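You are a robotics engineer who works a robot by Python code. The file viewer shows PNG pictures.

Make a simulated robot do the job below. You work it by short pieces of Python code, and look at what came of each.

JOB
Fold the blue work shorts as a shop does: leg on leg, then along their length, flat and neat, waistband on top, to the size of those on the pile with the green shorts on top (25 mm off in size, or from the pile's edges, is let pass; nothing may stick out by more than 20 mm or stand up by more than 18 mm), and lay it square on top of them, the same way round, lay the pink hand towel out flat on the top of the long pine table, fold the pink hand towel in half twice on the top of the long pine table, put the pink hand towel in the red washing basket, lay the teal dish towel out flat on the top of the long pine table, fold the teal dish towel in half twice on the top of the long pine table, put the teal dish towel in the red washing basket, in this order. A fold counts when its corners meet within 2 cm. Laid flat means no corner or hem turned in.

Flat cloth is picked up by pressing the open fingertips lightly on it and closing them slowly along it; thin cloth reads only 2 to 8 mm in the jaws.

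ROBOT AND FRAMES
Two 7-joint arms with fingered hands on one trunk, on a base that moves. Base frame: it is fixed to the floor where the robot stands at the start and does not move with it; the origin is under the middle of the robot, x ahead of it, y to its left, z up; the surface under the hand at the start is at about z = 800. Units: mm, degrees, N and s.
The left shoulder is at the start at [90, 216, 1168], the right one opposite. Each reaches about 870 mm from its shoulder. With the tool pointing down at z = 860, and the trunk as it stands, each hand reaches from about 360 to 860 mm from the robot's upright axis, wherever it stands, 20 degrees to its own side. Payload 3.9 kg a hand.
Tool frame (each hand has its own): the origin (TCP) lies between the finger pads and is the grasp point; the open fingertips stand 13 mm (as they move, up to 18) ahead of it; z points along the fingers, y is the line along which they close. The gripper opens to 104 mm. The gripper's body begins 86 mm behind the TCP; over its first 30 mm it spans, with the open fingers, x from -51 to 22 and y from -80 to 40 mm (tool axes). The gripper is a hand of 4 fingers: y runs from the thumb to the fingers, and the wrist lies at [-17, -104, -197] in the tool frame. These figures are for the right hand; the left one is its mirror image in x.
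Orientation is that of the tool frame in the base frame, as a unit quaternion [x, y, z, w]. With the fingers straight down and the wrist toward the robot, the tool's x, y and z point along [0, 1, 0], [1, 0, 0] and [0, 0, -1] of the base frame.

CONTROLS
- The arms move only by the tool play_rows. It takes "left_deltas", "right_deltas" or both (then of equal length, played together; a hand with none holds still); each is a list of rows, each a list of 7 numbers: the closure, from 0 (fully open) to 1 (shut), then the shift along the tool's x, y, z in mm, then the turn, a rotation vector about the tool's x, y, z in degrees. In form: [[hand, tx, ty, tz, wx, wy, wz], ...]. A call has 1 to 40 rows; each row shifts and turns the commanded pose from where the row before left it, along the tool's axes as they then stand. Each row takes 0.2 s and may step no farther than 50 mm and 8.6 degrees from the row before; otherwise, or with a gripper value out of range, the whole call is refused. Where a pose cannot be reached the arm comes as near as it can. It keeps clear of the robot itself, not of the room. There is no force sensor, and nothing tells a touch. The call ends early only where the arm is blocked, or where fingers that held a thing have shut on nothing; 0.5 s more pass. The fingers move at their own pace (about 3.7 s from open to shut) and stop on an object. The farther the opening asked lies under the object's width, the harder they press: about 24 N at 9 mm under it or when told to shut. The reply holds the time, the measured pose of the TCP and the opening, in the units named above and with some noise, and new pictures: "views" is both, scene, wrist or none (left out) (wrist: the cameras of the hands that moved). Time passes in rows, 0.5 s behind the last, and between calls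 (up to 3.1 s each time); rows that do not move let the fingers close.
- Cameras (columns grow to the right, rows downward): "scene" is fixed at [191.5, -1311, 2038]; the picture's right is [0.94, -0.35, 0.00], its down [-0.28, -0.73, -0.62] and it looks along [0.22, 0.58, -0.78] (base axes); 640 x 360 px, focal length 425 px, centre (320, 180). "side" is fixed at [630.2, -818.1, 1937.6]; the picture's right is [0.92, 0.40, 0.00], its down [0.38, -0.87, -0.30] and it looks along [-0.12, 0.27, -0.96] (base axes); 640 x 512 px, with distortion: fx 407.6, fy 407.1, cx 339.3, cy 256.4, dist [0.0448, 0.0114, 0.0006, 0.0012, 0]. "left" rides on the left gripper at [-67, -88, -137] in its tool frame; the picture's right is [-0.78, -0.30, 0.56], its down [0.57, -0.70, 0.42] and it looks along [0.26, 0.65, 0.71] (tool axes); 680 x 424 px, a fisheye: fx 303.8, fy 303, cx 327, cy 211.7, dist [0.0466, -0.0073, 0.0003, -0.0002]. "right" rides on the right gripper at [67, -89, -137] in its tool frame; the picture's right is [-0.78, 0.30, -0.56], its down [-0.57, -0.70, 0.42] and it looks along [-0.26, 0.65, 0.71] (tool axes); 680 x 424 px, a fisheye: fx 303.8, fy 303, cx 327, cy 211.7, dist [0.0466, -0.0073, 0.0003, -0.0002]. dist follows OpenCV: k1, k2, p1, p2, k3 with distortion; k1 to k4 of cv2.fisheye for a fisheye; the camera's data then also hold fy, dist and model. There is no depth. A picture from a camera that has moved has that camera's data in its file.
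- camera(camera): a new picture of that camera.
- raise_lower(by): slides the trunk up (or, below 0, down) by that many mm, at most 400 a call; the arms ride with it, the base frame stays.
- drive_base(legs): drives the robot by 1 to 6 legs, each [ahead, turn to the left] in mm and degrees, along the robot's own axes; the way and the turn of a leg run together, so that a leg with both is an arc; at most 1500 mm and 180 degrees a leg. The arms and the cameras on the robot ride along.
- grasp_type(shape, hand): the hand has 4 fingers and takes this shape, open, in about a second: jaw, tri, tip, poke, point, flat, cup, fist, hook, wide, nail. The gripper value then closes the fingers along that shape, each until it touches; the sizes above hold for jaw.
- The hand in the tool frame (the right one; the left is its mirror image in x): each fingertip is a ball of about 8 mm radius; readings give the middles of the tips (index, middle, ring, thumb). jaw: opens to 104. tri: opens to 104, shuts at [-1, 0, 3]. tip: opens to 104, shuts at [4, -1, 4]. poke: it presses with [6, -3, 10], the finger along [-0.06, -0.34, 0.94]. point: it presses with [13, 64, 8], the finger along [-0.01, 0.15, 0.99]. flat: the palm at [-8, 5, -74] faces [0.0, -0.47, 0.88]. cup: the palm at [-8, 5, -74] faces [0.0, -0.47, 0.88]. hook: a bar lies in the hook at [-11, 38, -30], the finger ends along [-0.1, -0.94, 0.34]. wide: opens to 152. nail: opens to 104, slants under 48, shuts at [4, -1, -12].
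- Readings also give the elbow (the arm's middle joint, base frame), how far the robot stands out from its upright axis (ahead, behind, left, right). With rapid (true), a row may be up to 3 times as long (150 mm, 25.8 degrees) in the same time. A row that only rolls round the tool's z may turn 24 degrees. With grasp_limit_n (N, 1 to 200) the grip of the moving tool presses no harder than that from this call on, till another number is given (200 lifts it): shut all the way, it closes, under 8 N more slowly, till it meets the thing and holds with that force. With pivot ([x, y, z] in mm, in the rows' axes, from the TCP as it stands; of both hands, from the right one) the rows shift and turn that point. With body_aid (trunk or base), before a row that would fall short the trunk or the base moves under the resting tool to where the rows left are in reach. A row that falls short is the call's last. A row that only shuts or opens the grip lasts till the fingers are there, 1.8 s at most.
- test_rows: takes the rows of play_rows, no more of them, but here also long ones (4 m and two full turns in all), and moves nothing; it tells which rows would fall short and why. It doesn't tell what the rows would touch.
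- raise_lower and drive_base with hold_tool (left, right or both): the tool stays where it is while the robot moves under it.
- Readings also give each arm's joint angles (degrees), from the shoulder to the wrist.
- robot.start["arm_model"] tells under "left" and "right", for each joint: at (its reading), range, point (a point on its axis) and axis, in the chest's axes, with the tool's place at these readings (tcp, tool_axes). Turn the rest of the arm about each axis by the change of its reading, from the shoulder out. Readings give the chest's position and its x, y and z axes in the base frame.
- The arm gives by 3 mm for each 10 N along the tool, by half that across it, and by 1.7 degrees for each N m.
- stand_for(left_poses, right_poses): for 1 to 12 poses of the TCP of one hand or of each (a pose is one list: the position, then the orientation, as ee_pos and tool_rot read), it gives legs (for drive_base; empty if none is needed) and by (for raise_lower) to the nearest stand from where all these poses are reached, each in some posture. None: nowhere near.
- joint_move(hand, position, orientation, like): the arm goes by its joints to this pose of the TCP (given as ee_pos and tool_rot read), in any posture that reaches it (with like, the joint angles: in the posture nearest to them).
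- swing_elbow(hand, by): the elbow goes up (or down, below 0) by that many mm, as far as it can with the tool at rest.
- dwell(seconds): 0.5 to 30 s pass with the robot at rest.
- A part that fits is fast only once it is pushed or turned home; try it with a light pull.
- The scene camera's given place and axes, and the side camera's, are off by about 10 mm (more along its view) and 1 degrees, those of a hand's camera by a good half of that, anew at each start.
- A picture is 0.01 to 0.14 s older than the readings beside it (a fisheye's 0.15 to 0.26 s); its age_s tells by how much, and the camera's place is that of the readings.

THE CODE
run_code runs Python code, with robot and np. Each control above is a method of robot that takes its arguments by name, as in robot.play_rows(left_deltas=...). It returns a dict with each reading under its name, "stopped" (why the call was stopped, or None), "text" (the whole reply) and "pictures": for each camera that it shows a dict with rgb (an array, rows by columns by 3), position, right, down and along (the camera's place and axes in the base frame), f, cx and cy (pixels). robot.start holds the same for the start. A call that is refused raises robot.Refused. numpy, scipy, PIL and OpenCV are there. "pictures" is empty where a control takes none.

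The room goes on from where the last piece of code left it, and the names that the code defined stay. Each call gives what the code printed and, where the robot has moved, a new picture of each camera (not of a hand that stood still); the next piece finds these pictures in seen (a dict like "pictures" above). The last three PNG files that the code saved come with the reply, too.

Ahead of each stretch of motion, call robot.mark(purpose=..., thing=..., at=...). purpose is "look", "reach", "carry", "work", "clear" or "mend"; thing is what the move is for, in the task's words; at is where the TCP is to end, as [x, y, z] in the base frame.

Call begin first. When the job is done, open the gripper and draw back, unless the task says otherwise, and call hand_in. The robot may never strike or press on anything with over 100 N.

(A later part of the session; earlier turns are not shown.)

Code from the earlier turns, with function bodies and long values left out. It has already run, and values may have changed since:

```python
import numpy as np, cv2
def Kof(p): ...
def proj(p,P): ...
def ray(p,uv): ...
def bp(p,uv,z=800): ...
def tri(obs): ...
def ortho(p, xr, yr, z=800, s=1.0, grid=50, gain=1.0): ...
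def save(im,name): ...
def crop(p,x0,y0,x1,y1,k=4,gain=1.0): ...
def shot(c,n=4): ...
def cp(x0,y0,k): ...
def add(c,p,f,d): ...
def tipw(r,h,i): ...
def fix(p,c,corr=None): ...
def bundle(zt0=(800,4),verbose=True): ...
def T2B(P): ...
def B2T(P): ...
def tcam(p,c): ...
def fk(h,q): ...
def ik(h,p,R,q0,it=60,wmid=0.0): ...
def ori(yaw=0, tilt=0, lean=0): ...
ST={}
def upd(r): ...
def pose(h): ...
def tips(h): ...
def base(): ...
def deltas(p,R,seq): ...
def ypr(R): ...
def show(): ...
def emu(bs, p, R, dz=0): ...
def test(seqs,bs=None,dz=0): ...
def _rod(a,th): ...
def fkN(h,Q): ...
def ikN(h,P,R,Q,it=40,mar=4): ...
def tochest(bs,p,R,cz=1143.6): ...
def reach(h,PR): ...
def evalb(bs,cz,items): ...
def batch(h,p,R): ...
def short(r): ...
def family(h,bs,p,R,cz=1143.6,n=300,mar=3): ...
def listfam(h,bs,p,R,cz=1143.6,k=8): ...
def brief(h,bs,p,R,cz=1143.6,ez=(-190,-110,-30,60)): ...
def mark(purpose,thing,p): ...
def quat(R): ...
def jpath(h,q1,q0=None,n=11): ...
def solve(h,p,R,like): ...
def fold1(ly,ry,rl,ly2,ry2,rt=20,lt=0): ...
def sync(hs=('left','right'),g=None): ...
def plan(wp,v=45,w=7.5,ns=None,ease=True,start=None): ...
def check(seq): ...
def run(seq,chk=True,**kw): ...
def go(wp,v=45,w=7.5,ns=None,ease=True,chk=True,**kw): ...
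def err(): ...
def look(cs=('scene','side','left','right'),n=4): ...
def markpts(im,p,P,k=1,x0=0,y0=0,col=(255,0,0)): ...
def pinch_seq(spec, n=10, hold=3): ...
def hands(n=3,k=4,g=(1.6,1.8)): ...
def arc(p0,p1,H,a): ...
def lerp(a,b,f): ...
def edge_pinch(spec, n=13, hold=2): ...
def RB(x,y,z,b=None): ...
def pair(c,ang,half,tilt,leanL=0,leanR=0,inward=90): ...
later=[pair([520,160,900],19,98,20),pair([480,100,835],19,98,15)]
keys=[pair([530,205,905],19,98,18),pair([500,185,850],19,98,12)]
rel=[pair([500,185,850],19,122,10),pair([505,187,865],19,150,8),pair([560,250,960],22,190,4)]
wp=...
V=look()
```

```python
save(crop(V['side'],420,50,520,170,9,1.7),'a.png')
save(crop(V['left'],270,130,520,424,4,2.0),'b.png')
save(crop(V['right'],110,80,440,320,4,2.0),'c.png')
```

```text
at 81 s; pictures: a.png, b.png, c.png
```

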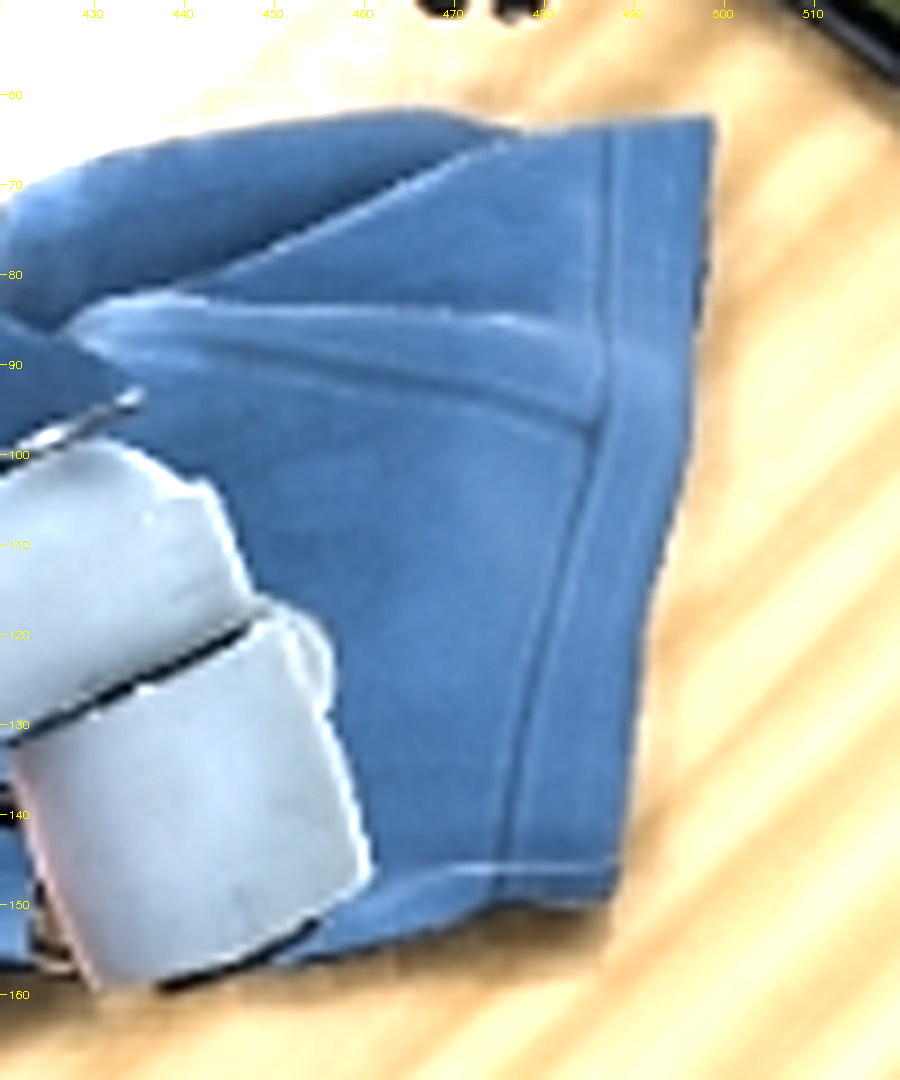

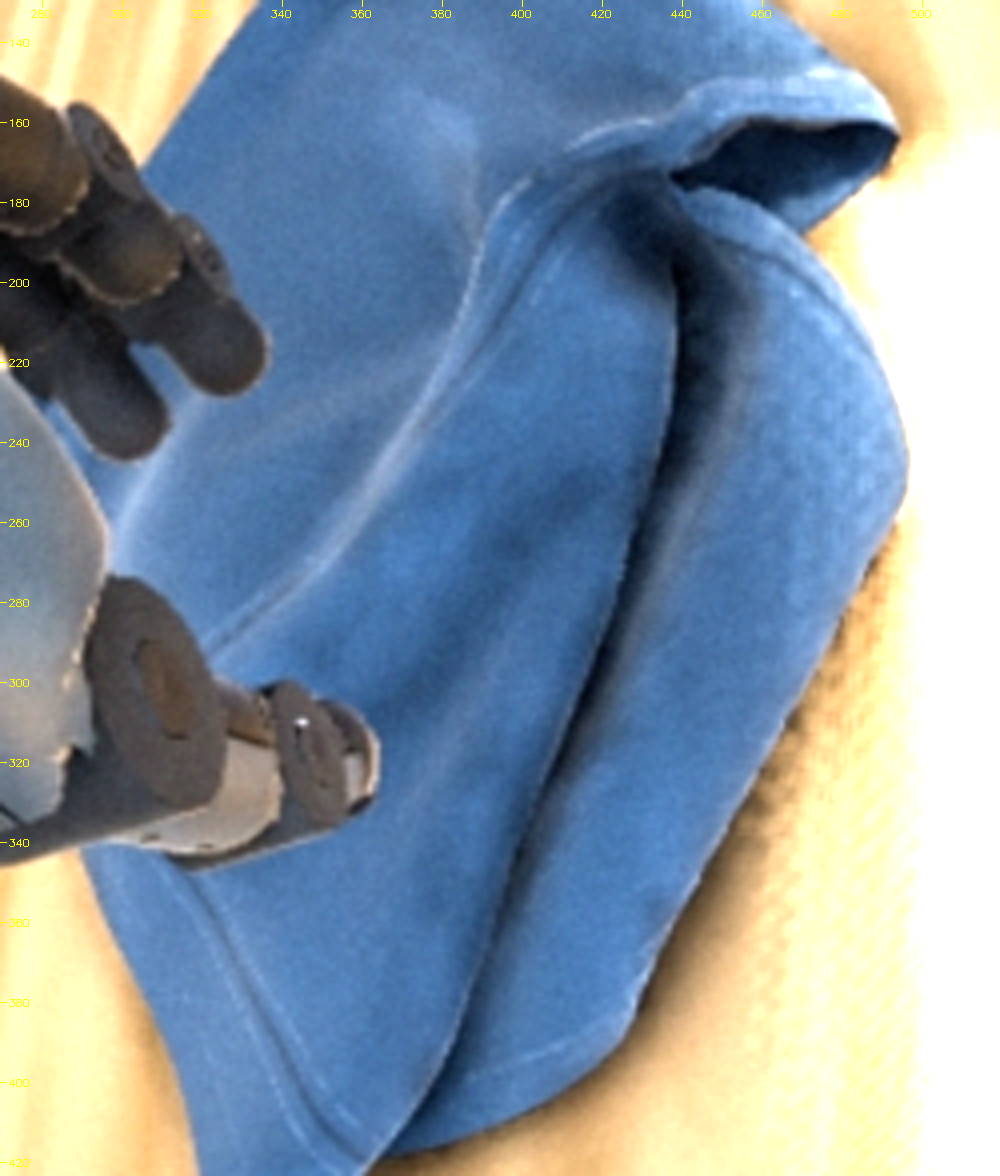

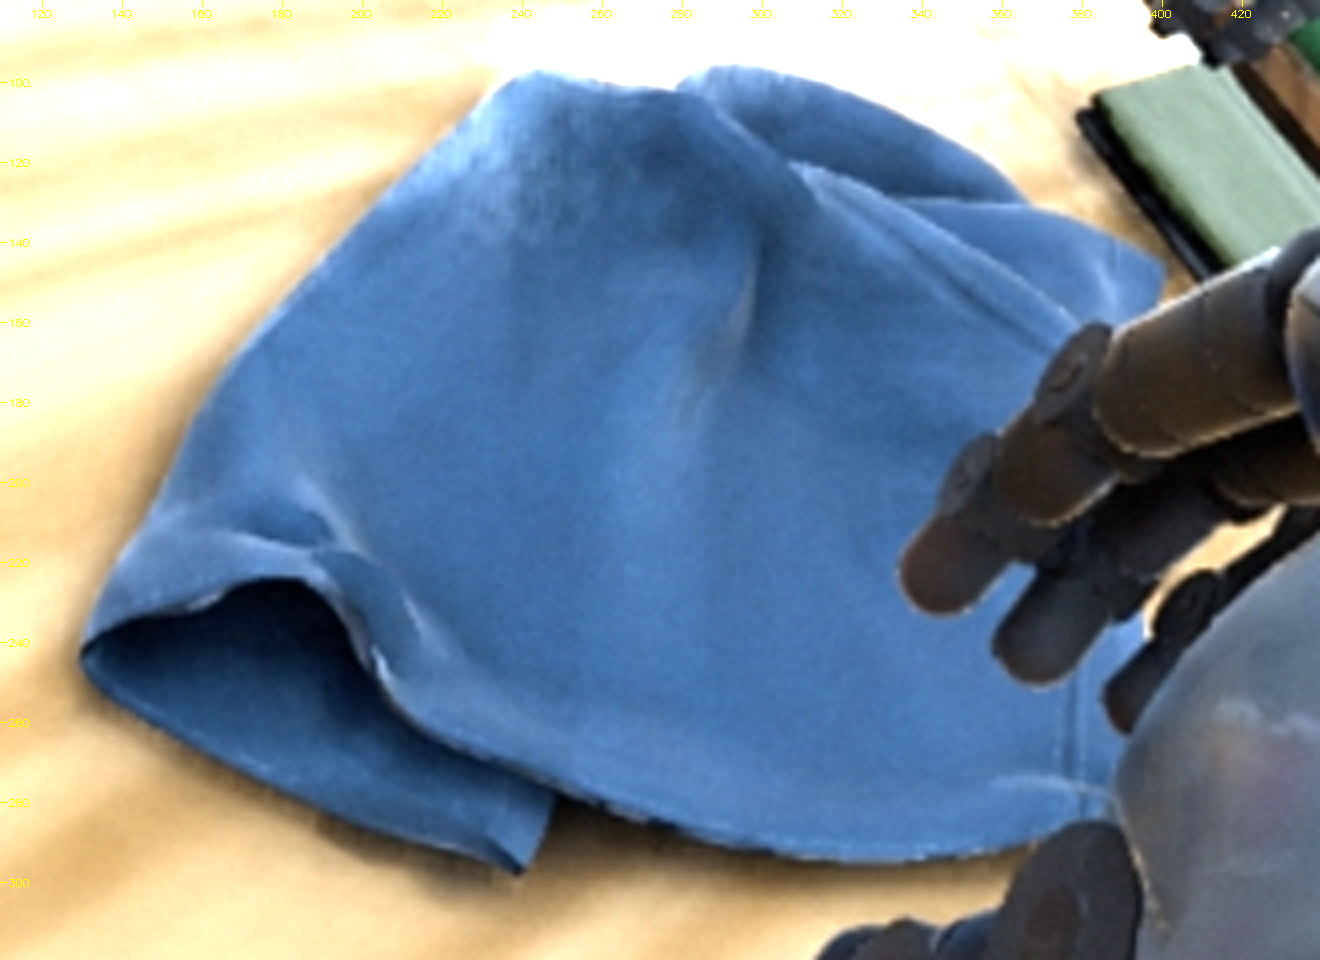

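```python
def segd(a,b,c,d):
    t=np.linspace(0,1,7)[:,None]; P=a+(b-a)*t; Q=c+(d-c)*t
    return np.linalg.norm(P[:,None]-Q[None],axis=2).min()
def boxd(P):
    lo=np.array([-50,-125,-175]); hi=np.array([130,125,110]); return np.linalg.norm(np.maximum(0,np.maximum(lo-P,P-hi)),axis=-1)
# Z-lay on the pile: (v, h, lean)
KP=[(900,470,40),(760,370,30),(610,250,10),(740,190,20),(868,20,20)]
def zposes(ly,ry,tl=15):
    L=[(np.array([502,v,840+h]),ori(ly,tl,min(l,25))) for v,h,l in KP]
    R_=[(np.array([632,v,840+h]),ori(ry,tl,-l)) for v,h,l in KP]
    return L,R_
print(ori(0,0,20)[:,2],ori(180,0,-20)[:,2])
cands=[(u,v,a,cz) for u in (120,160,190) for v in (330,380,430,480,530) for a in (45,55,65,75) for cz in (1230,1300,1370)]
out=[]
for ly,ry in [(0,180),(0,160),(-15,160)]:
    L,R_=zposes(ly,ry)
    eL,QL,pL=reach('left',[tochest(c[:3],p,R,c[3]) for c in cands for p,R in L])
    eR,QR,pR=reach('right',[tochest(c[:3],p,R,c[3]) for c in cands for p,R in R_])
    n=len(KP); eL=eL.reshape(-1,n); eR=eR.reshape(-1,n); wl=pL[:,5].reshape(-1,n,3)
    for i,c in enumerate(cands):
        if eL[i].max()<1 and eR[i].max()<1:
            sh=np.linalg.norm(wl[i]-[70,-223,0],axis=1).min()
            out.append((min(boxd(wl[i]).min()+80,sh),ly,ry,c,boxd(wl[i]).min(),sh))
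out.sort(key=lambda a:-a[0])
for o in out[:25]: print(o)
print(len(out))
```

```text
[ 0.   0.3 -0.9] [ 0.   0.3 -0.9]
(np.float64(310.41963031528553), -15, 160, (160, 330, 65, 1230), np.float64(230.41963031528553), np.float64(341.8424152195674))
(np.float64(298.9835906089398), -15, 160, (120, 330, 75, 1230), np.float64(228.47703173047623), np.float64(298.9835906089398))
(np.float64(297.74057825855954), -15, 160, (190, 330, 65, 1300), np.float64(217.74057825855954), np.float64(348.9404394117597))
(np.float64(297.7405782585595), -15, 160, (190, 330, 65, 1230), np.float64(217.74057825855948), np.float64(346.5761047832652))
(np.float64(297.27235599525164), -15, 160, (160, 330, 75, 1300), np.float64(217.27235599525164), np.float64(304.51388629607413))
(np.float64(297.26950265105563), -15, 160, (160, 330, 75, 1230), np.float64(217.26950265105563), np.float64(301.7994568966819))
(np.float64(289.5065409572553), -15, 160, (190, 330, 75, 1300), np.float64(209.5065409572553), np.float64(309.99493965555365))
(np.float64(289.50493129797985), -15, 160, (190, 330, 75, 1230), np.float64(209.50493129797985), np.float64(307.32996230504557))
(np.float64(282.0084672285759), -15, 160, (120, 380, 65, 1230), np.float64(202.0084672285759), np.float64(289.7117572565383))
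(np.float64(273.4954888289303), 0, 160, (160, 330, 65, 1230), np.float64(193.49548882893032), np.float64(302.8026983888546))
(np.float64(271.66107489942806), -15, 160, (160, 380, 55, 1230), np.float64(191.66107489942806), np.float64(330.76815114334755))
(np.float64(265.1037367589479), -15, 160, (160, 380, 65, 1300), np.float64(185.1037367589479), np.float64(295.1656325953807))
(np.float64(265.0636413995162), -15, 160, (160, 380, 65, 1230), np.float64(185.0636413995162), np.float64(292.33601552396493))
(np.float64(260.81918398131575), 0, 160, (190, 330, 65, 1230), np.float64(180.81918398131575), np.float64(308.34952581900365))
(np.float64(260.81280850269275), 0, 160, (190, 330, 65, 1300), np.float64(180.81280850269275), np.float64(311.01413323371014))
(np.float64(259.4176428698633), 0, 160, (120, 330, 75, 1230), np.float64(190.75280536243775), np.float64(259.4176428698633))
(np.float64(258.3876491207235), 0, 160, (160, 330, 75, 1230), np.float64(178.3876491207235), np.float64(263.0269495652548))
(np.float64(258.33406977007604), 0, 160, (160, 330, 75, 1300), np.float64(178.33406977007604), np.float64(266.10031622050957))
(np.float64(254.40616250518633), -15, 160, (190, 380, 55, 1230), np.float64(174.40616250518633), np.float64(334.83231614597565))
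(np.float64(254.39940668417103), -15, 160, (190, 380, 55, 1300), np.float64(174.39940668417103), np.float64(337.285470949199))
(np.float64(253.59050270655348), -15, 160, (120, 430, 55, 1230), np.float64(173.59050270655348), np.float64(279.62872161217246))
(np.float64(253.59017597852954), -15, 160, (120, 430, 55, 1300), np.float64(173.59017597852954), np.float64(282.5649894498248))
(np.float64(252.42532177358902), -15, 160, (190, 380, 65, 1230), np.float64(172.42532177358902), np.float64(297.88830394298725))
(np.float64(252.42518890672704), -15, 160, (190, 380, 65, 1300), np.float64(172.42518890672704), np.float64(300.6356791157745))
(np.float64(252.42218008837224), -15, 160, (120, 380, 75, 1300), np.float64(182.2492348561448), np.float64(252.42218008837224))
309
at 81 s; pictures: none, as the robot has not moved
```

```python
def hv(a): return np.array([np.cos(np.radians(a)),np.sin(np.radians(a)),0])
pr=np.array([726,252,0])+hv(108)*20; pr[2]=862
mark('mend','blue work shorts',pr)
r=go({'right':[([690,190,920],ori(110,3,-8),0.47),(pr,ori(108,4,-13),0.47)]}); show()
V=look()
save(crop(V['right'],200,150,460,400,5,1.9),'a.png')
save(np.hstack([ortho(V[c],(640,800),(180,340),z=820,s=4,grid=20,gain=1.6) for c in ('right','side')]),'b.png')
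```

```text
t 83.1 stopped None base [96.  35.6 19.4] chest z 1232.8
left [489.8 426.9 960.7] ypr [-68.1   4.    0.3] gap 50.2 q [56.0, 83.0, -76.0, 91.0, -42.0, 58.0, 90.0] elb [ 131.  559. 1244.]
   tips [[-9.1, 32.8, 3.8], [11.8, 34.0, 3.7], [32.0, 34.1, -0.4], [-0.1, -35.2, 2.7]]
right [719.6 271.8 862.8] ypr [107.9   3.9 -12.9] gap 53.6 q [49.0, 15.0, -35.0, 63.0, 68.0, -63.0, -63.0] elb [ 476.  -91. 1069.]
   tips [[9.5, 35.1, 4.4], [-10.7, 34.1, 4.7], [-33.0, 35.5, 0.4], [-0.6, -35.4, 3.0]]
at 83 s; pictures: scene, right, side, a.png, b.png
```

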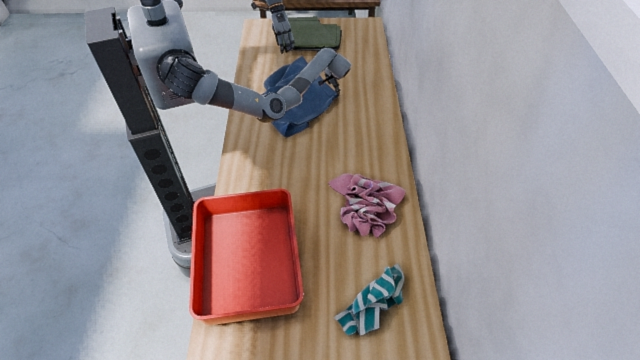

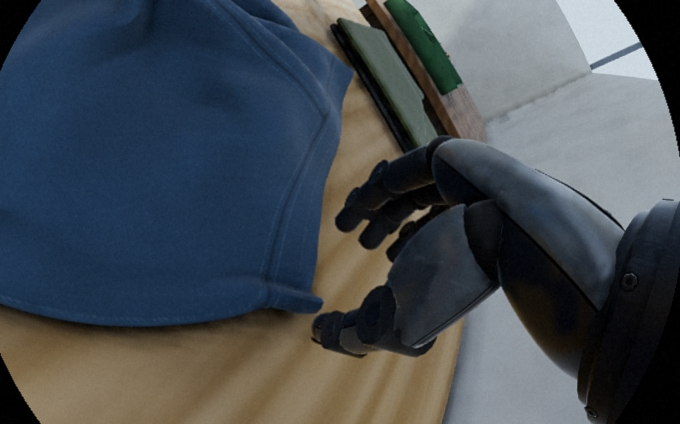

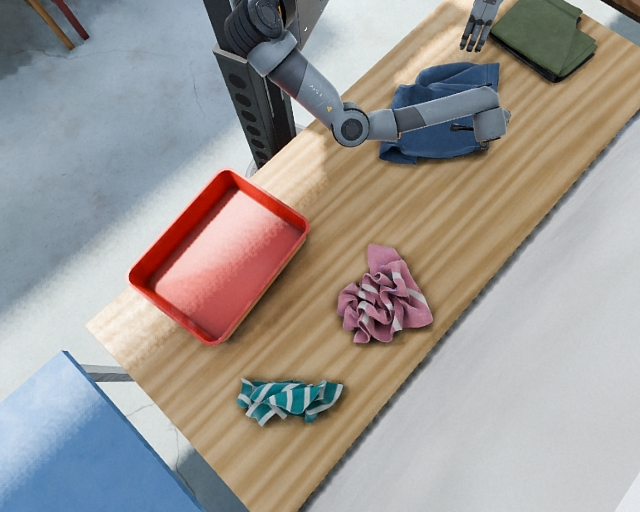

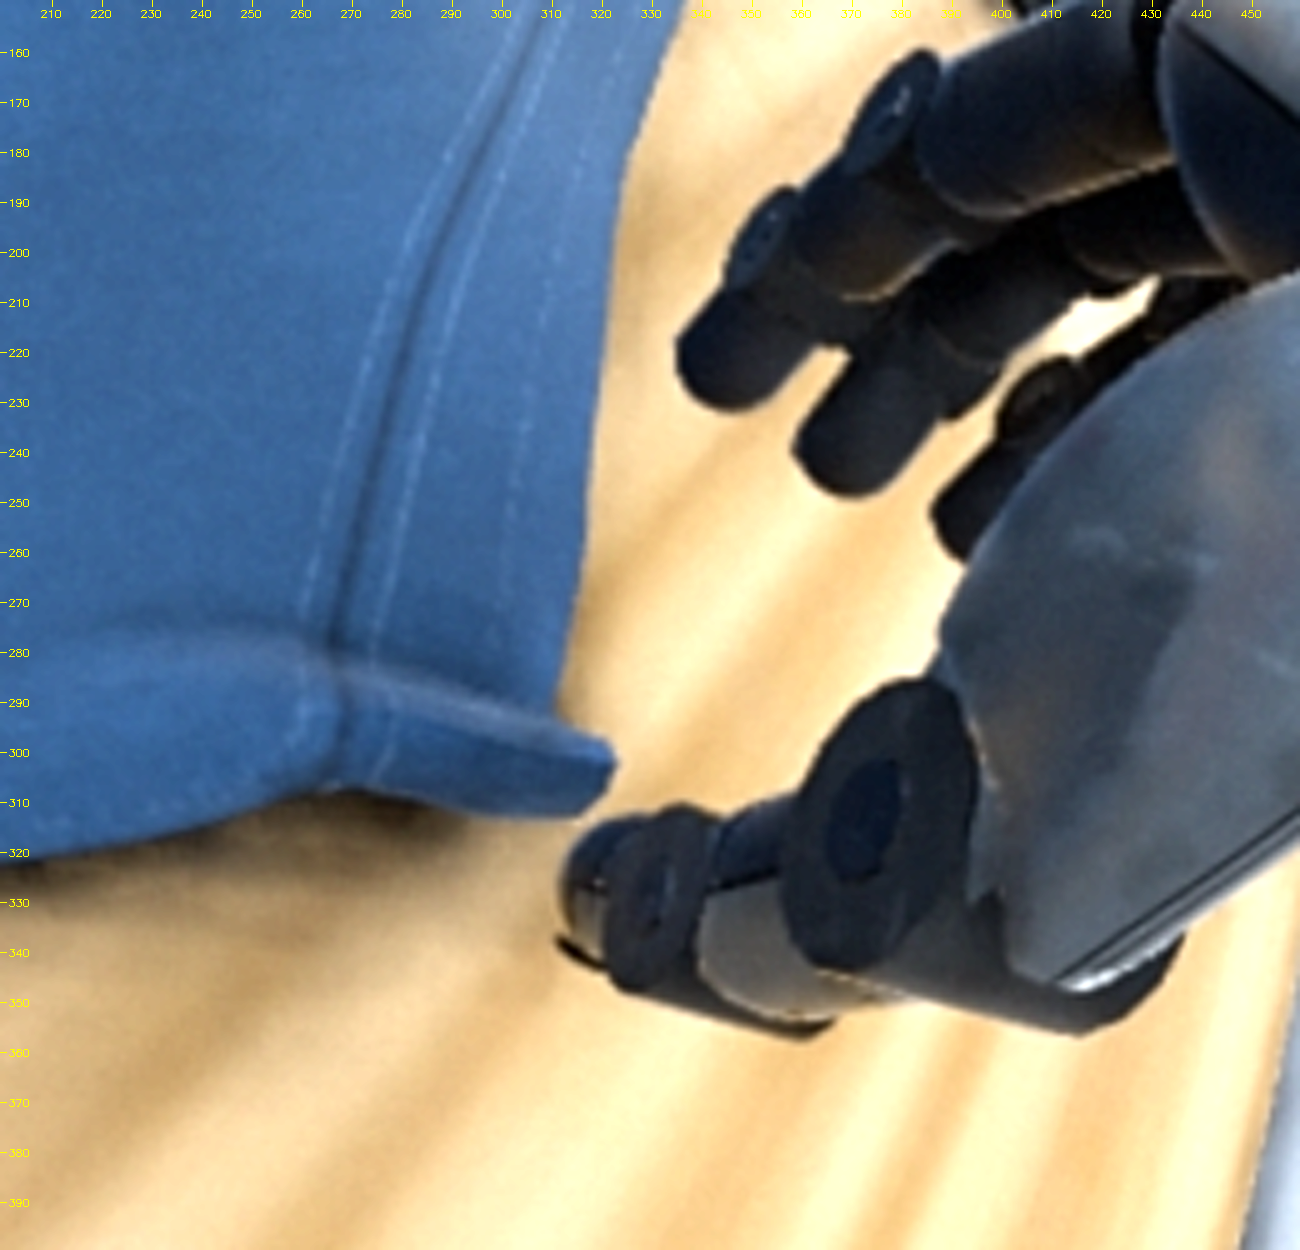

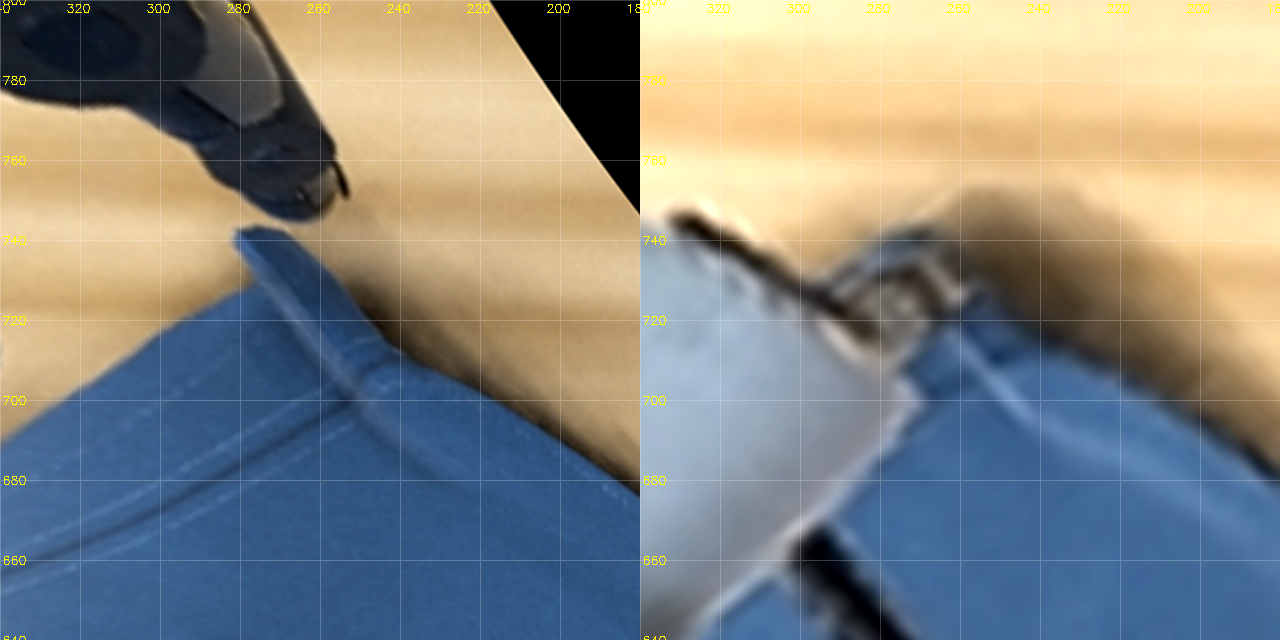

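```python
Rg=ori(112,4,-13)
r=go({'right':[([720,259,835],Rg,0.55),([720,258,819],Rg,0.62),([720,258,819],Rg,1),([720,258,819],Rg,1)]},ns=[2,3,8,2],ease=False)
print(ST['right_finger_gap'])
if r and not r['stopped'] and ST['right_finger_gap']>0.8:
    mark('mend','blue work shorts',[722,45,830])
    r=go({'right':[([726,225,832],ori(112,12,-12),1),([728,45,830],ori(108,15,-8),1)]},v=28)
show()
V=look()
save(ortho(V['side'],(300,950),(-100,700),z=808,s=1.5,grid=50),'a.png')
```

```text
8.4
t 89.9 stopped None base [96.  35.6 19.4] chest z 1232.8
left [489.8 426.9 960.6] ypr [-68.1   4.    0.1] gap 50.2 q [56.0, 83.0, -76.0, 91.0, -42.0, 58.0, 90.0] elb [ 131.  559. 1244.]
   tips [[-9.1, 32.8, 3.8], [11.8, 34.0, 3.7], [32.0, 34.1, -0.4], [-0.1, -35.2, 2.7]]
right [727.2  45.3 830.4] ypr [108.1  15.1  -8.1] gap 3.5 q [29.0, 34.0, -16.0, 72.0, 90.0, -78.0, -85.0] elb [ 442. -229. 1039.]
   tips [[7.1, 12.9, 4.0], [-11.3, 10.8, 3.3], [-29.5, 5.6, 0.7], [-0.4, -3.1, 0.3]]
at 90 s; pictures: scene, right, side, a.png
```

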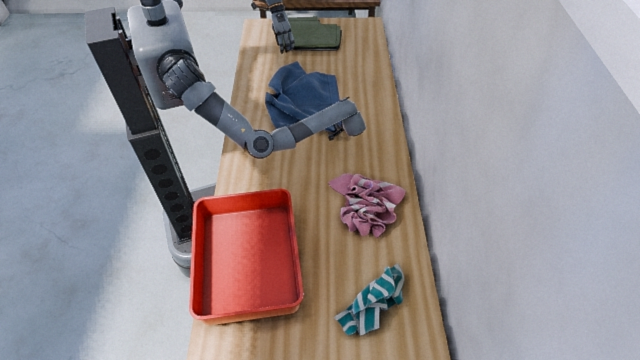

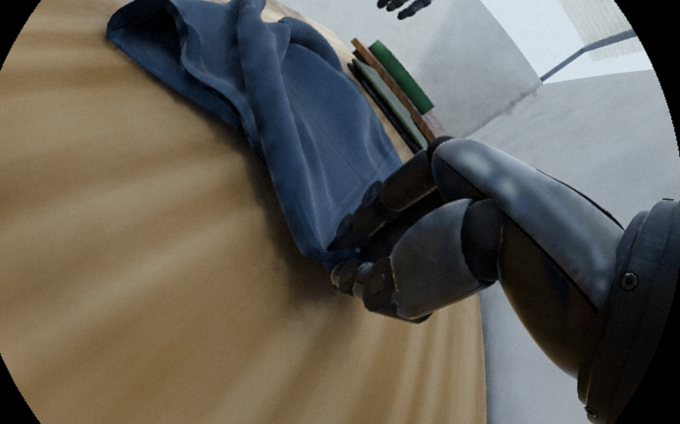

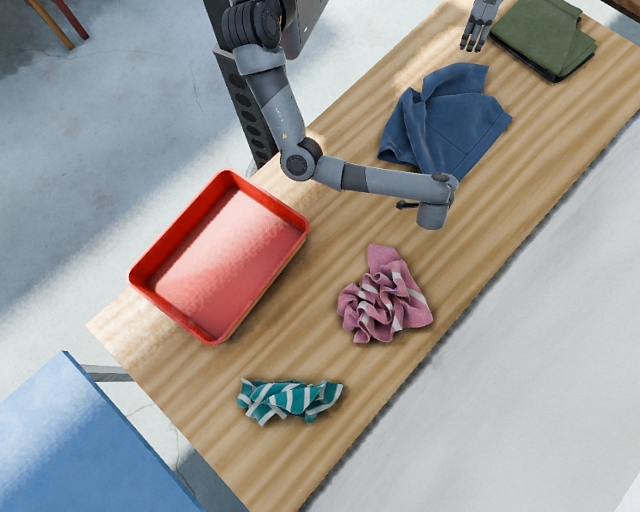

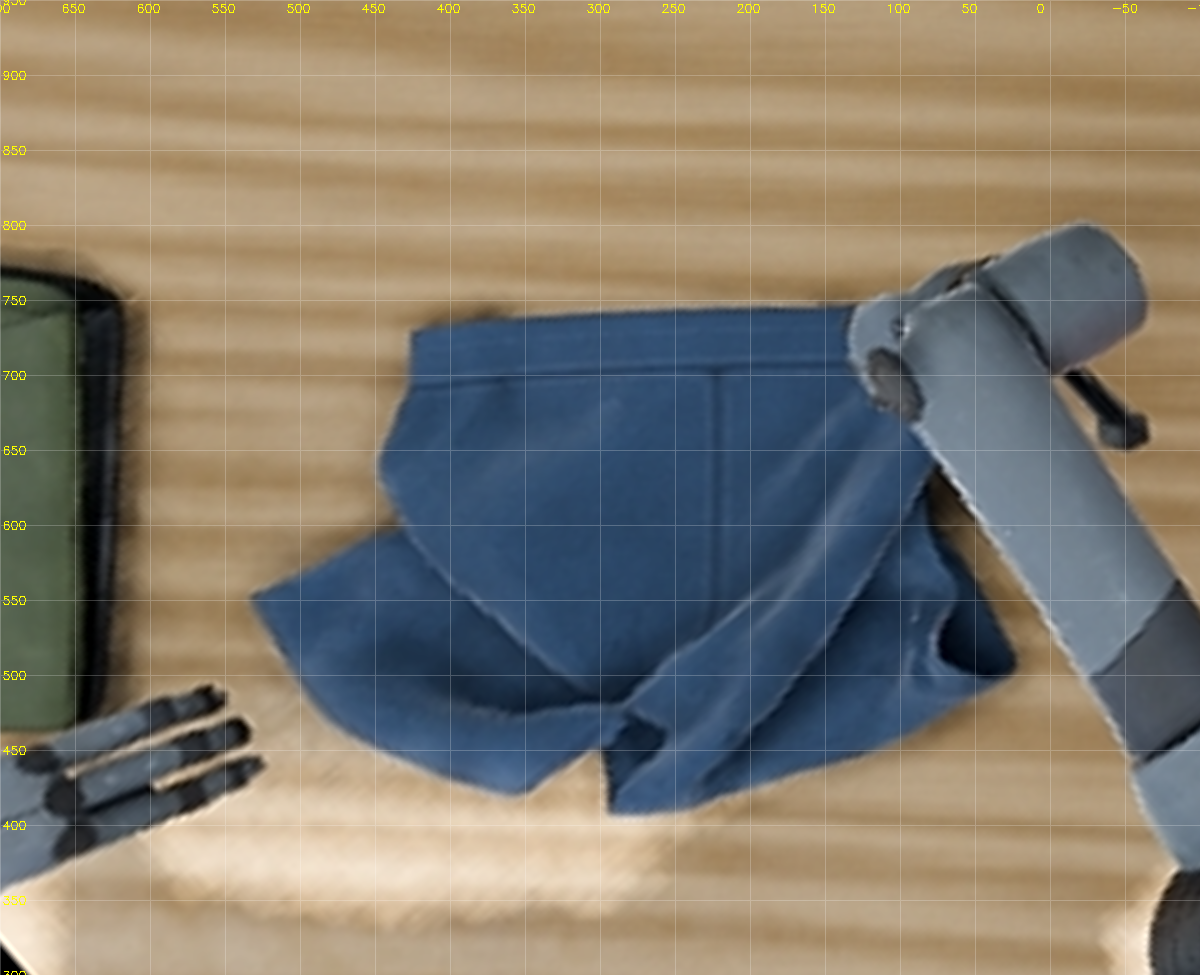

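```python
pl=np.array([712,425,0])+hv(-72)*21; pl[2]=856
mark('mend','blue work shorts',pl)
r=go({'left':[([640,420,920],ori(-70,4,10),0.47),(pl,ori(-72,3.7,17),0.47)]}); show()
V=look(('left',))
save(crop(V['left'],200,150,460,400,5,1.9),'a.png')
save(ortho(V['left'],(640,800),(320,480),z=808,s=5,grid=20,gain=1.6),'b.png')
```

```text
t 92.8 stopped None base [96.  35.6 19.4] chest z 1233.0
left [720.2 405.7 856.8] ypr [-72.2   3.7  16.7] gap 54.5 q [64.0, 30.0, -80.0, 22.0, -37.0, 60.0, 62.0] elb [ 327.  421. 1137.]
   tips [[-10.3, 35.1, 4.8], [11.1, 35.5, 3.8], [33.5, 34.7, 0.0], [0.5, -35.6, 3.2]]
right [727.7  46.  830.8] ypr [108.1  15.1  -8. ] gap 3.5 q [30.0, 34.0, -16.0, 72.0, 90.0, -78.0, -85.0] elb [ 442. -228. 1039.]
   tips [[7.1, 12.9, 4.0], [-11.3, 10.8, 3.3], [-29.5, 5.6, 0.7], [-1.5, -3.8, 0.3]]
at 93 s; pictures: scene, left, side, a.png, b.png
```

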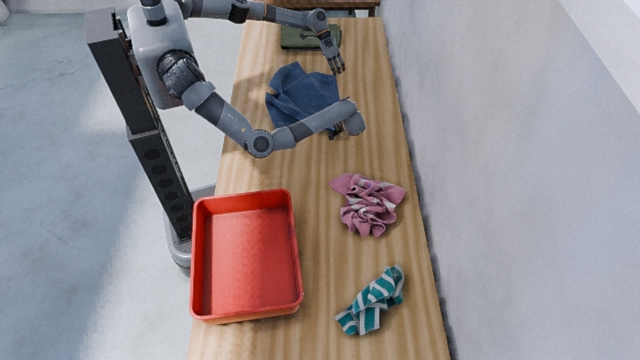

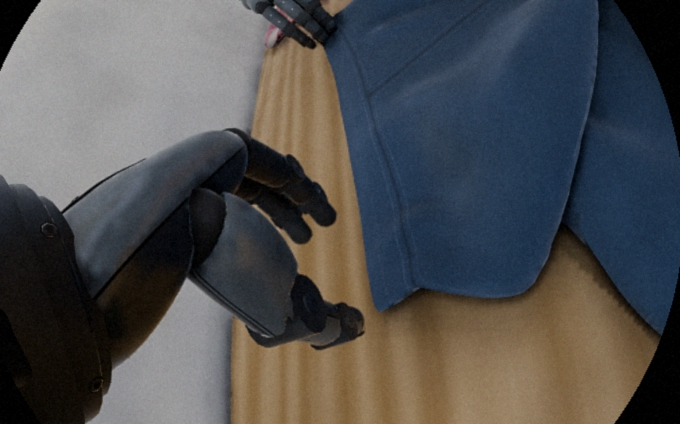

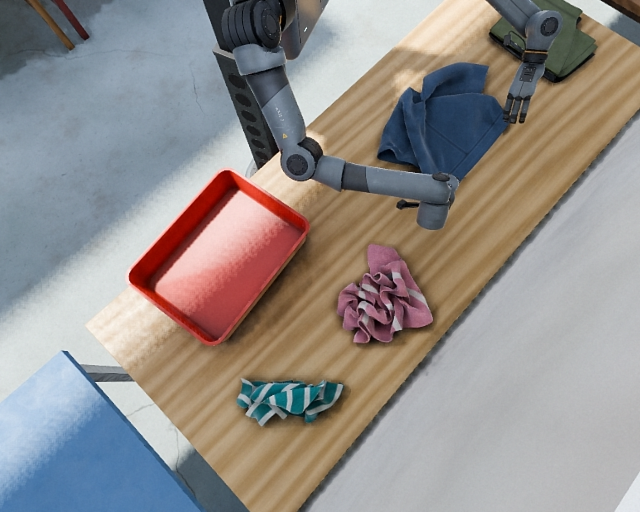

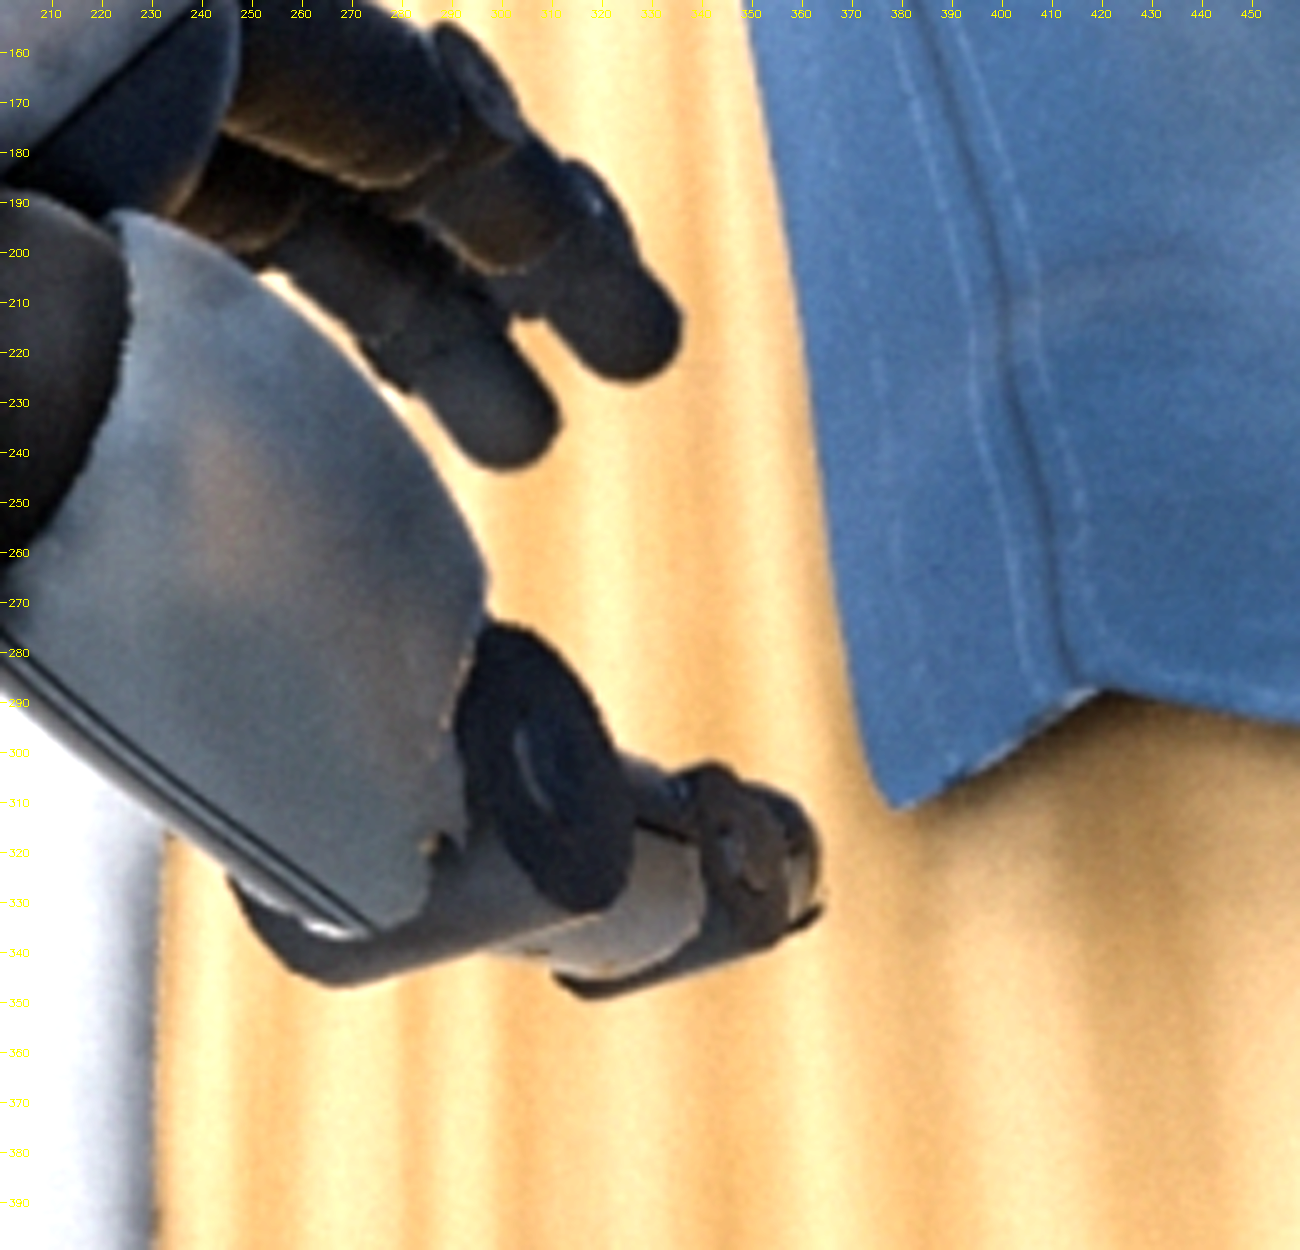

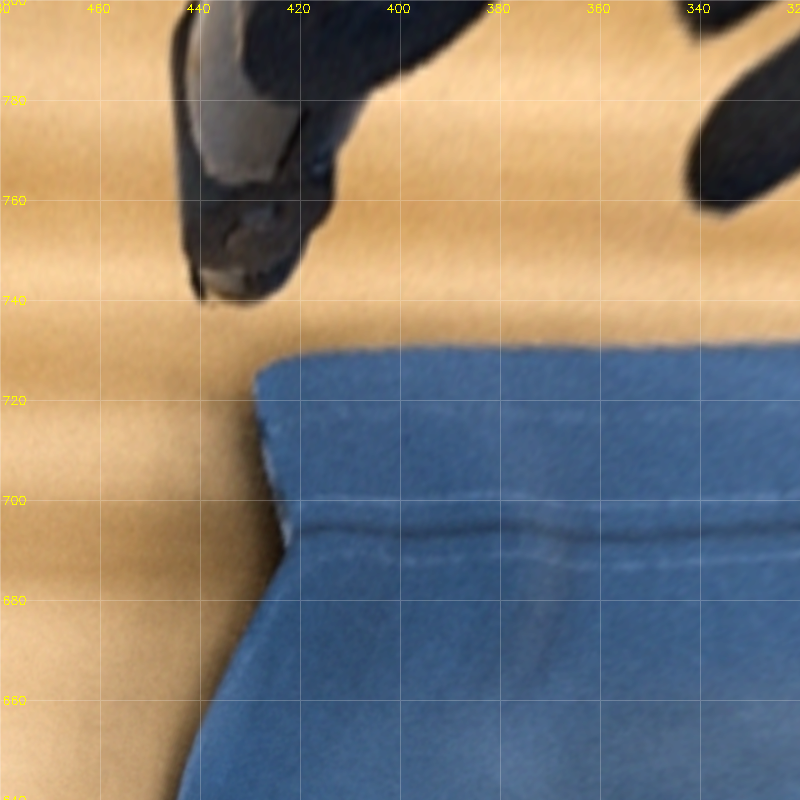

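```python
ln=21; bias=10*np.sin(np.radians(ln))
def tilt_for(g,lift,bias=0,side=1): return np.degrees(np.arcsin((side*lift+0.6+bias)/(2*(60-51*g))))
Rl=ori(-74,tilt_for(0.53,1.2,bias),ln)
mark('mend','blue work shorts',[713,407,814])
r=go({'left':[([713,407,828],Rl,0.53),([713,407,812.5],Rl,0.53)]},ns=[3,3]); err()
```

```text
left cmd [713.  407.  812.5] g 0.53 err [ 1.3 -0.3  1.8] rot [-0.   0.  -0.1] gap 48.7 
    tipsT [[714.7, 373.5, 809.8], [733.2, 378.8, 817.6], [750.7, 384.1, 828.8], [707.8, 440.8, 808.5]] 
    tool [[-9.9, 31.8, 3.7], [10.9, 31.8, 3.3], [32.0, 31.9, -0.6], [0.9, -35.0, 3.7]]
right cmd [728.  45. 830.] g 1.00 err [-0.5  0.8  0.8] rot [-0.1 -0.  -0.1] gap 3.5 
    tipsT [[716.7, 56.5, 829.3], [734.7, 60.0, 832.0], [753.5, 60.1, 835.7], [730.2, 42.9, 829.7]] 
    tool [[7.1, 12.9, 4.0], [-11.3, 10.8, 3.3], [-29.5, 5.6, 0.7], [-1.5, -3.8, 0.3]]
at 95 s; pictures: scene, left, side
```

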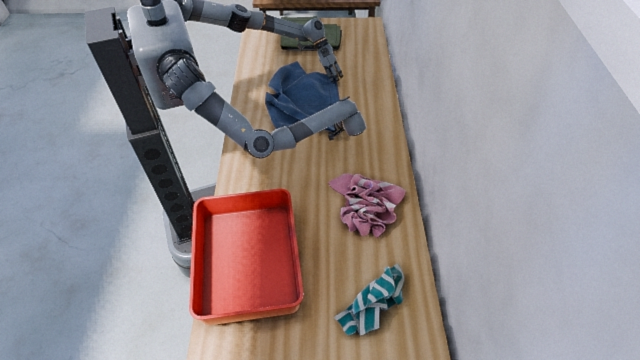

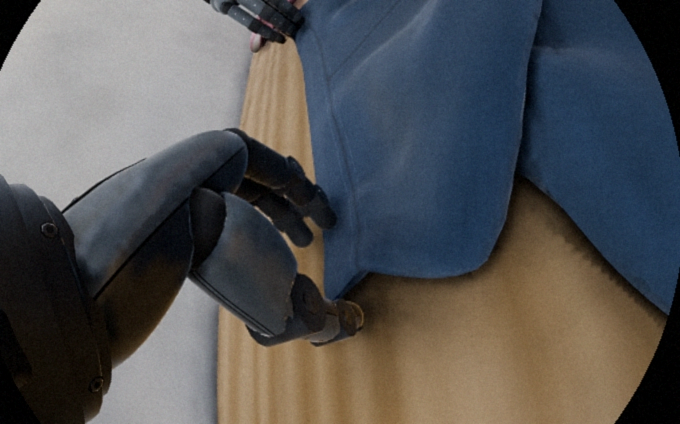

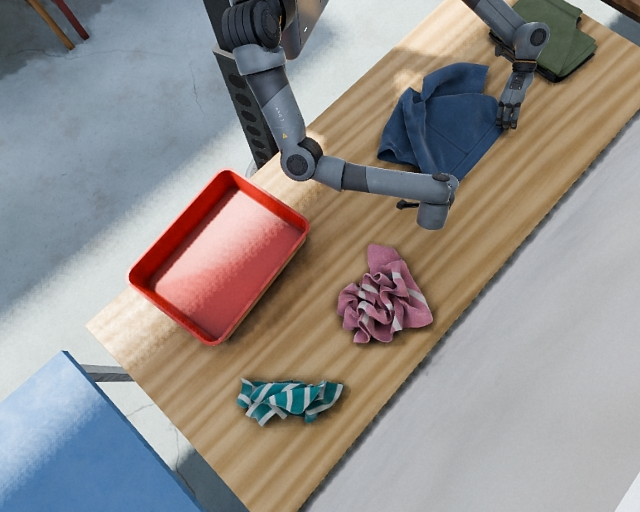

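```python
r=run(edge_pinch({'left':dict(yaw=-74,side=1,lift=1.2,lean=ln,bias=bias*0.85,ymin=13)},n=11),chk=False,grasp_limit_n=12)
print('left gap',ST['left_finger_gap'])
mark('clear','blue work shorts',[700,-110,900])
wr=[([728,46,821],ori(104,12,-6),1),([730,34,820],ori(102,3,-4),0.7),([730,30,815],ori(100,-2,-3),0.6),([734,-22,815],ori(98,-2,-3),0.6),([730,-50,840],ori(96,0,-3),0.55),([700,-110,900],ori(95,2,-3),0.5)]
r=go({'right':wr},v=30,ns=[2,6,2,6,0,0]); err()
V=look()
save(crop(V['right'],150,100,450,380,4,1.9),'a.png')
save(crop(V['left'],240,160,460,380,5,1.9),'b.png')
save(ortho(V['side'],(300,950),(-100,700),z=808,s=1.5,grid=50),'c.png')
```

```text
left gap 10.7
STOPPED stopped in row 20 (right hand): the arm was blocked; the commanded pose is now the measured one clock: 102.2
left_ee_pos: [807.0, 121.6, 815.7]
left_tool_rot: [0.978, -0.046, 0.178, 0.101]
left_finger_gap: 3.8
left_shape: jaw
left_fingertips: [[-7.8, 11.5, 4.1], [10.9, 8.9, 4.1], [30.1, 4.2, 0.0], [-1.5, -5.1, 0.6]]
left_joint angles: [69.9, 22.9, -142.3, 23.1, 41.2, 59.1, 35.4]
left_elbow: [451.9, 265.1, 1134.1]
right_ee_pos: [683.7, -263.5, 819.8]
right_tool_rot: [0.106, 0.994, -0.011, 0.0
left cmd [718.5 387.8 812.5] g 1.00 err [ 1.6 -3.8  3.2] rot [-0.4 -0.  -0.2] gap 3.8 
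    tipsT [[717.1, 370.6, 811.2], [733.3, 377.9, 817.4], [748.0, 387.8, 827.2], [718.0, 388.5, 813.7]] 
    tool [[-7.8, 11.5, 4.1], [10.9, 8.9, 4.1], [30.1, 4.2, 0.0], [-1.5, -5.1, 0.6]]
right cmd [732.4 -20.2 819.8] g 0.50 err [0. 0. 0.] rot [0. 0. 0.] gap 47.0 
    tipsT [[719.3, 8.8, 814.8], [739.3, 13.0, 816.0], [760.0, 15.2, 820.7], [736.6, -52.7, 817.1]] 
    tool [[9.6, 30.5, 4.0], [-10.8, 32.1, 3.9], [-31.9, 31.6, 0.4], [0.2, -32.8, 3.2]]
at 102 s; pictures: scene, right, left, side, a.png, b.png, c.png
```

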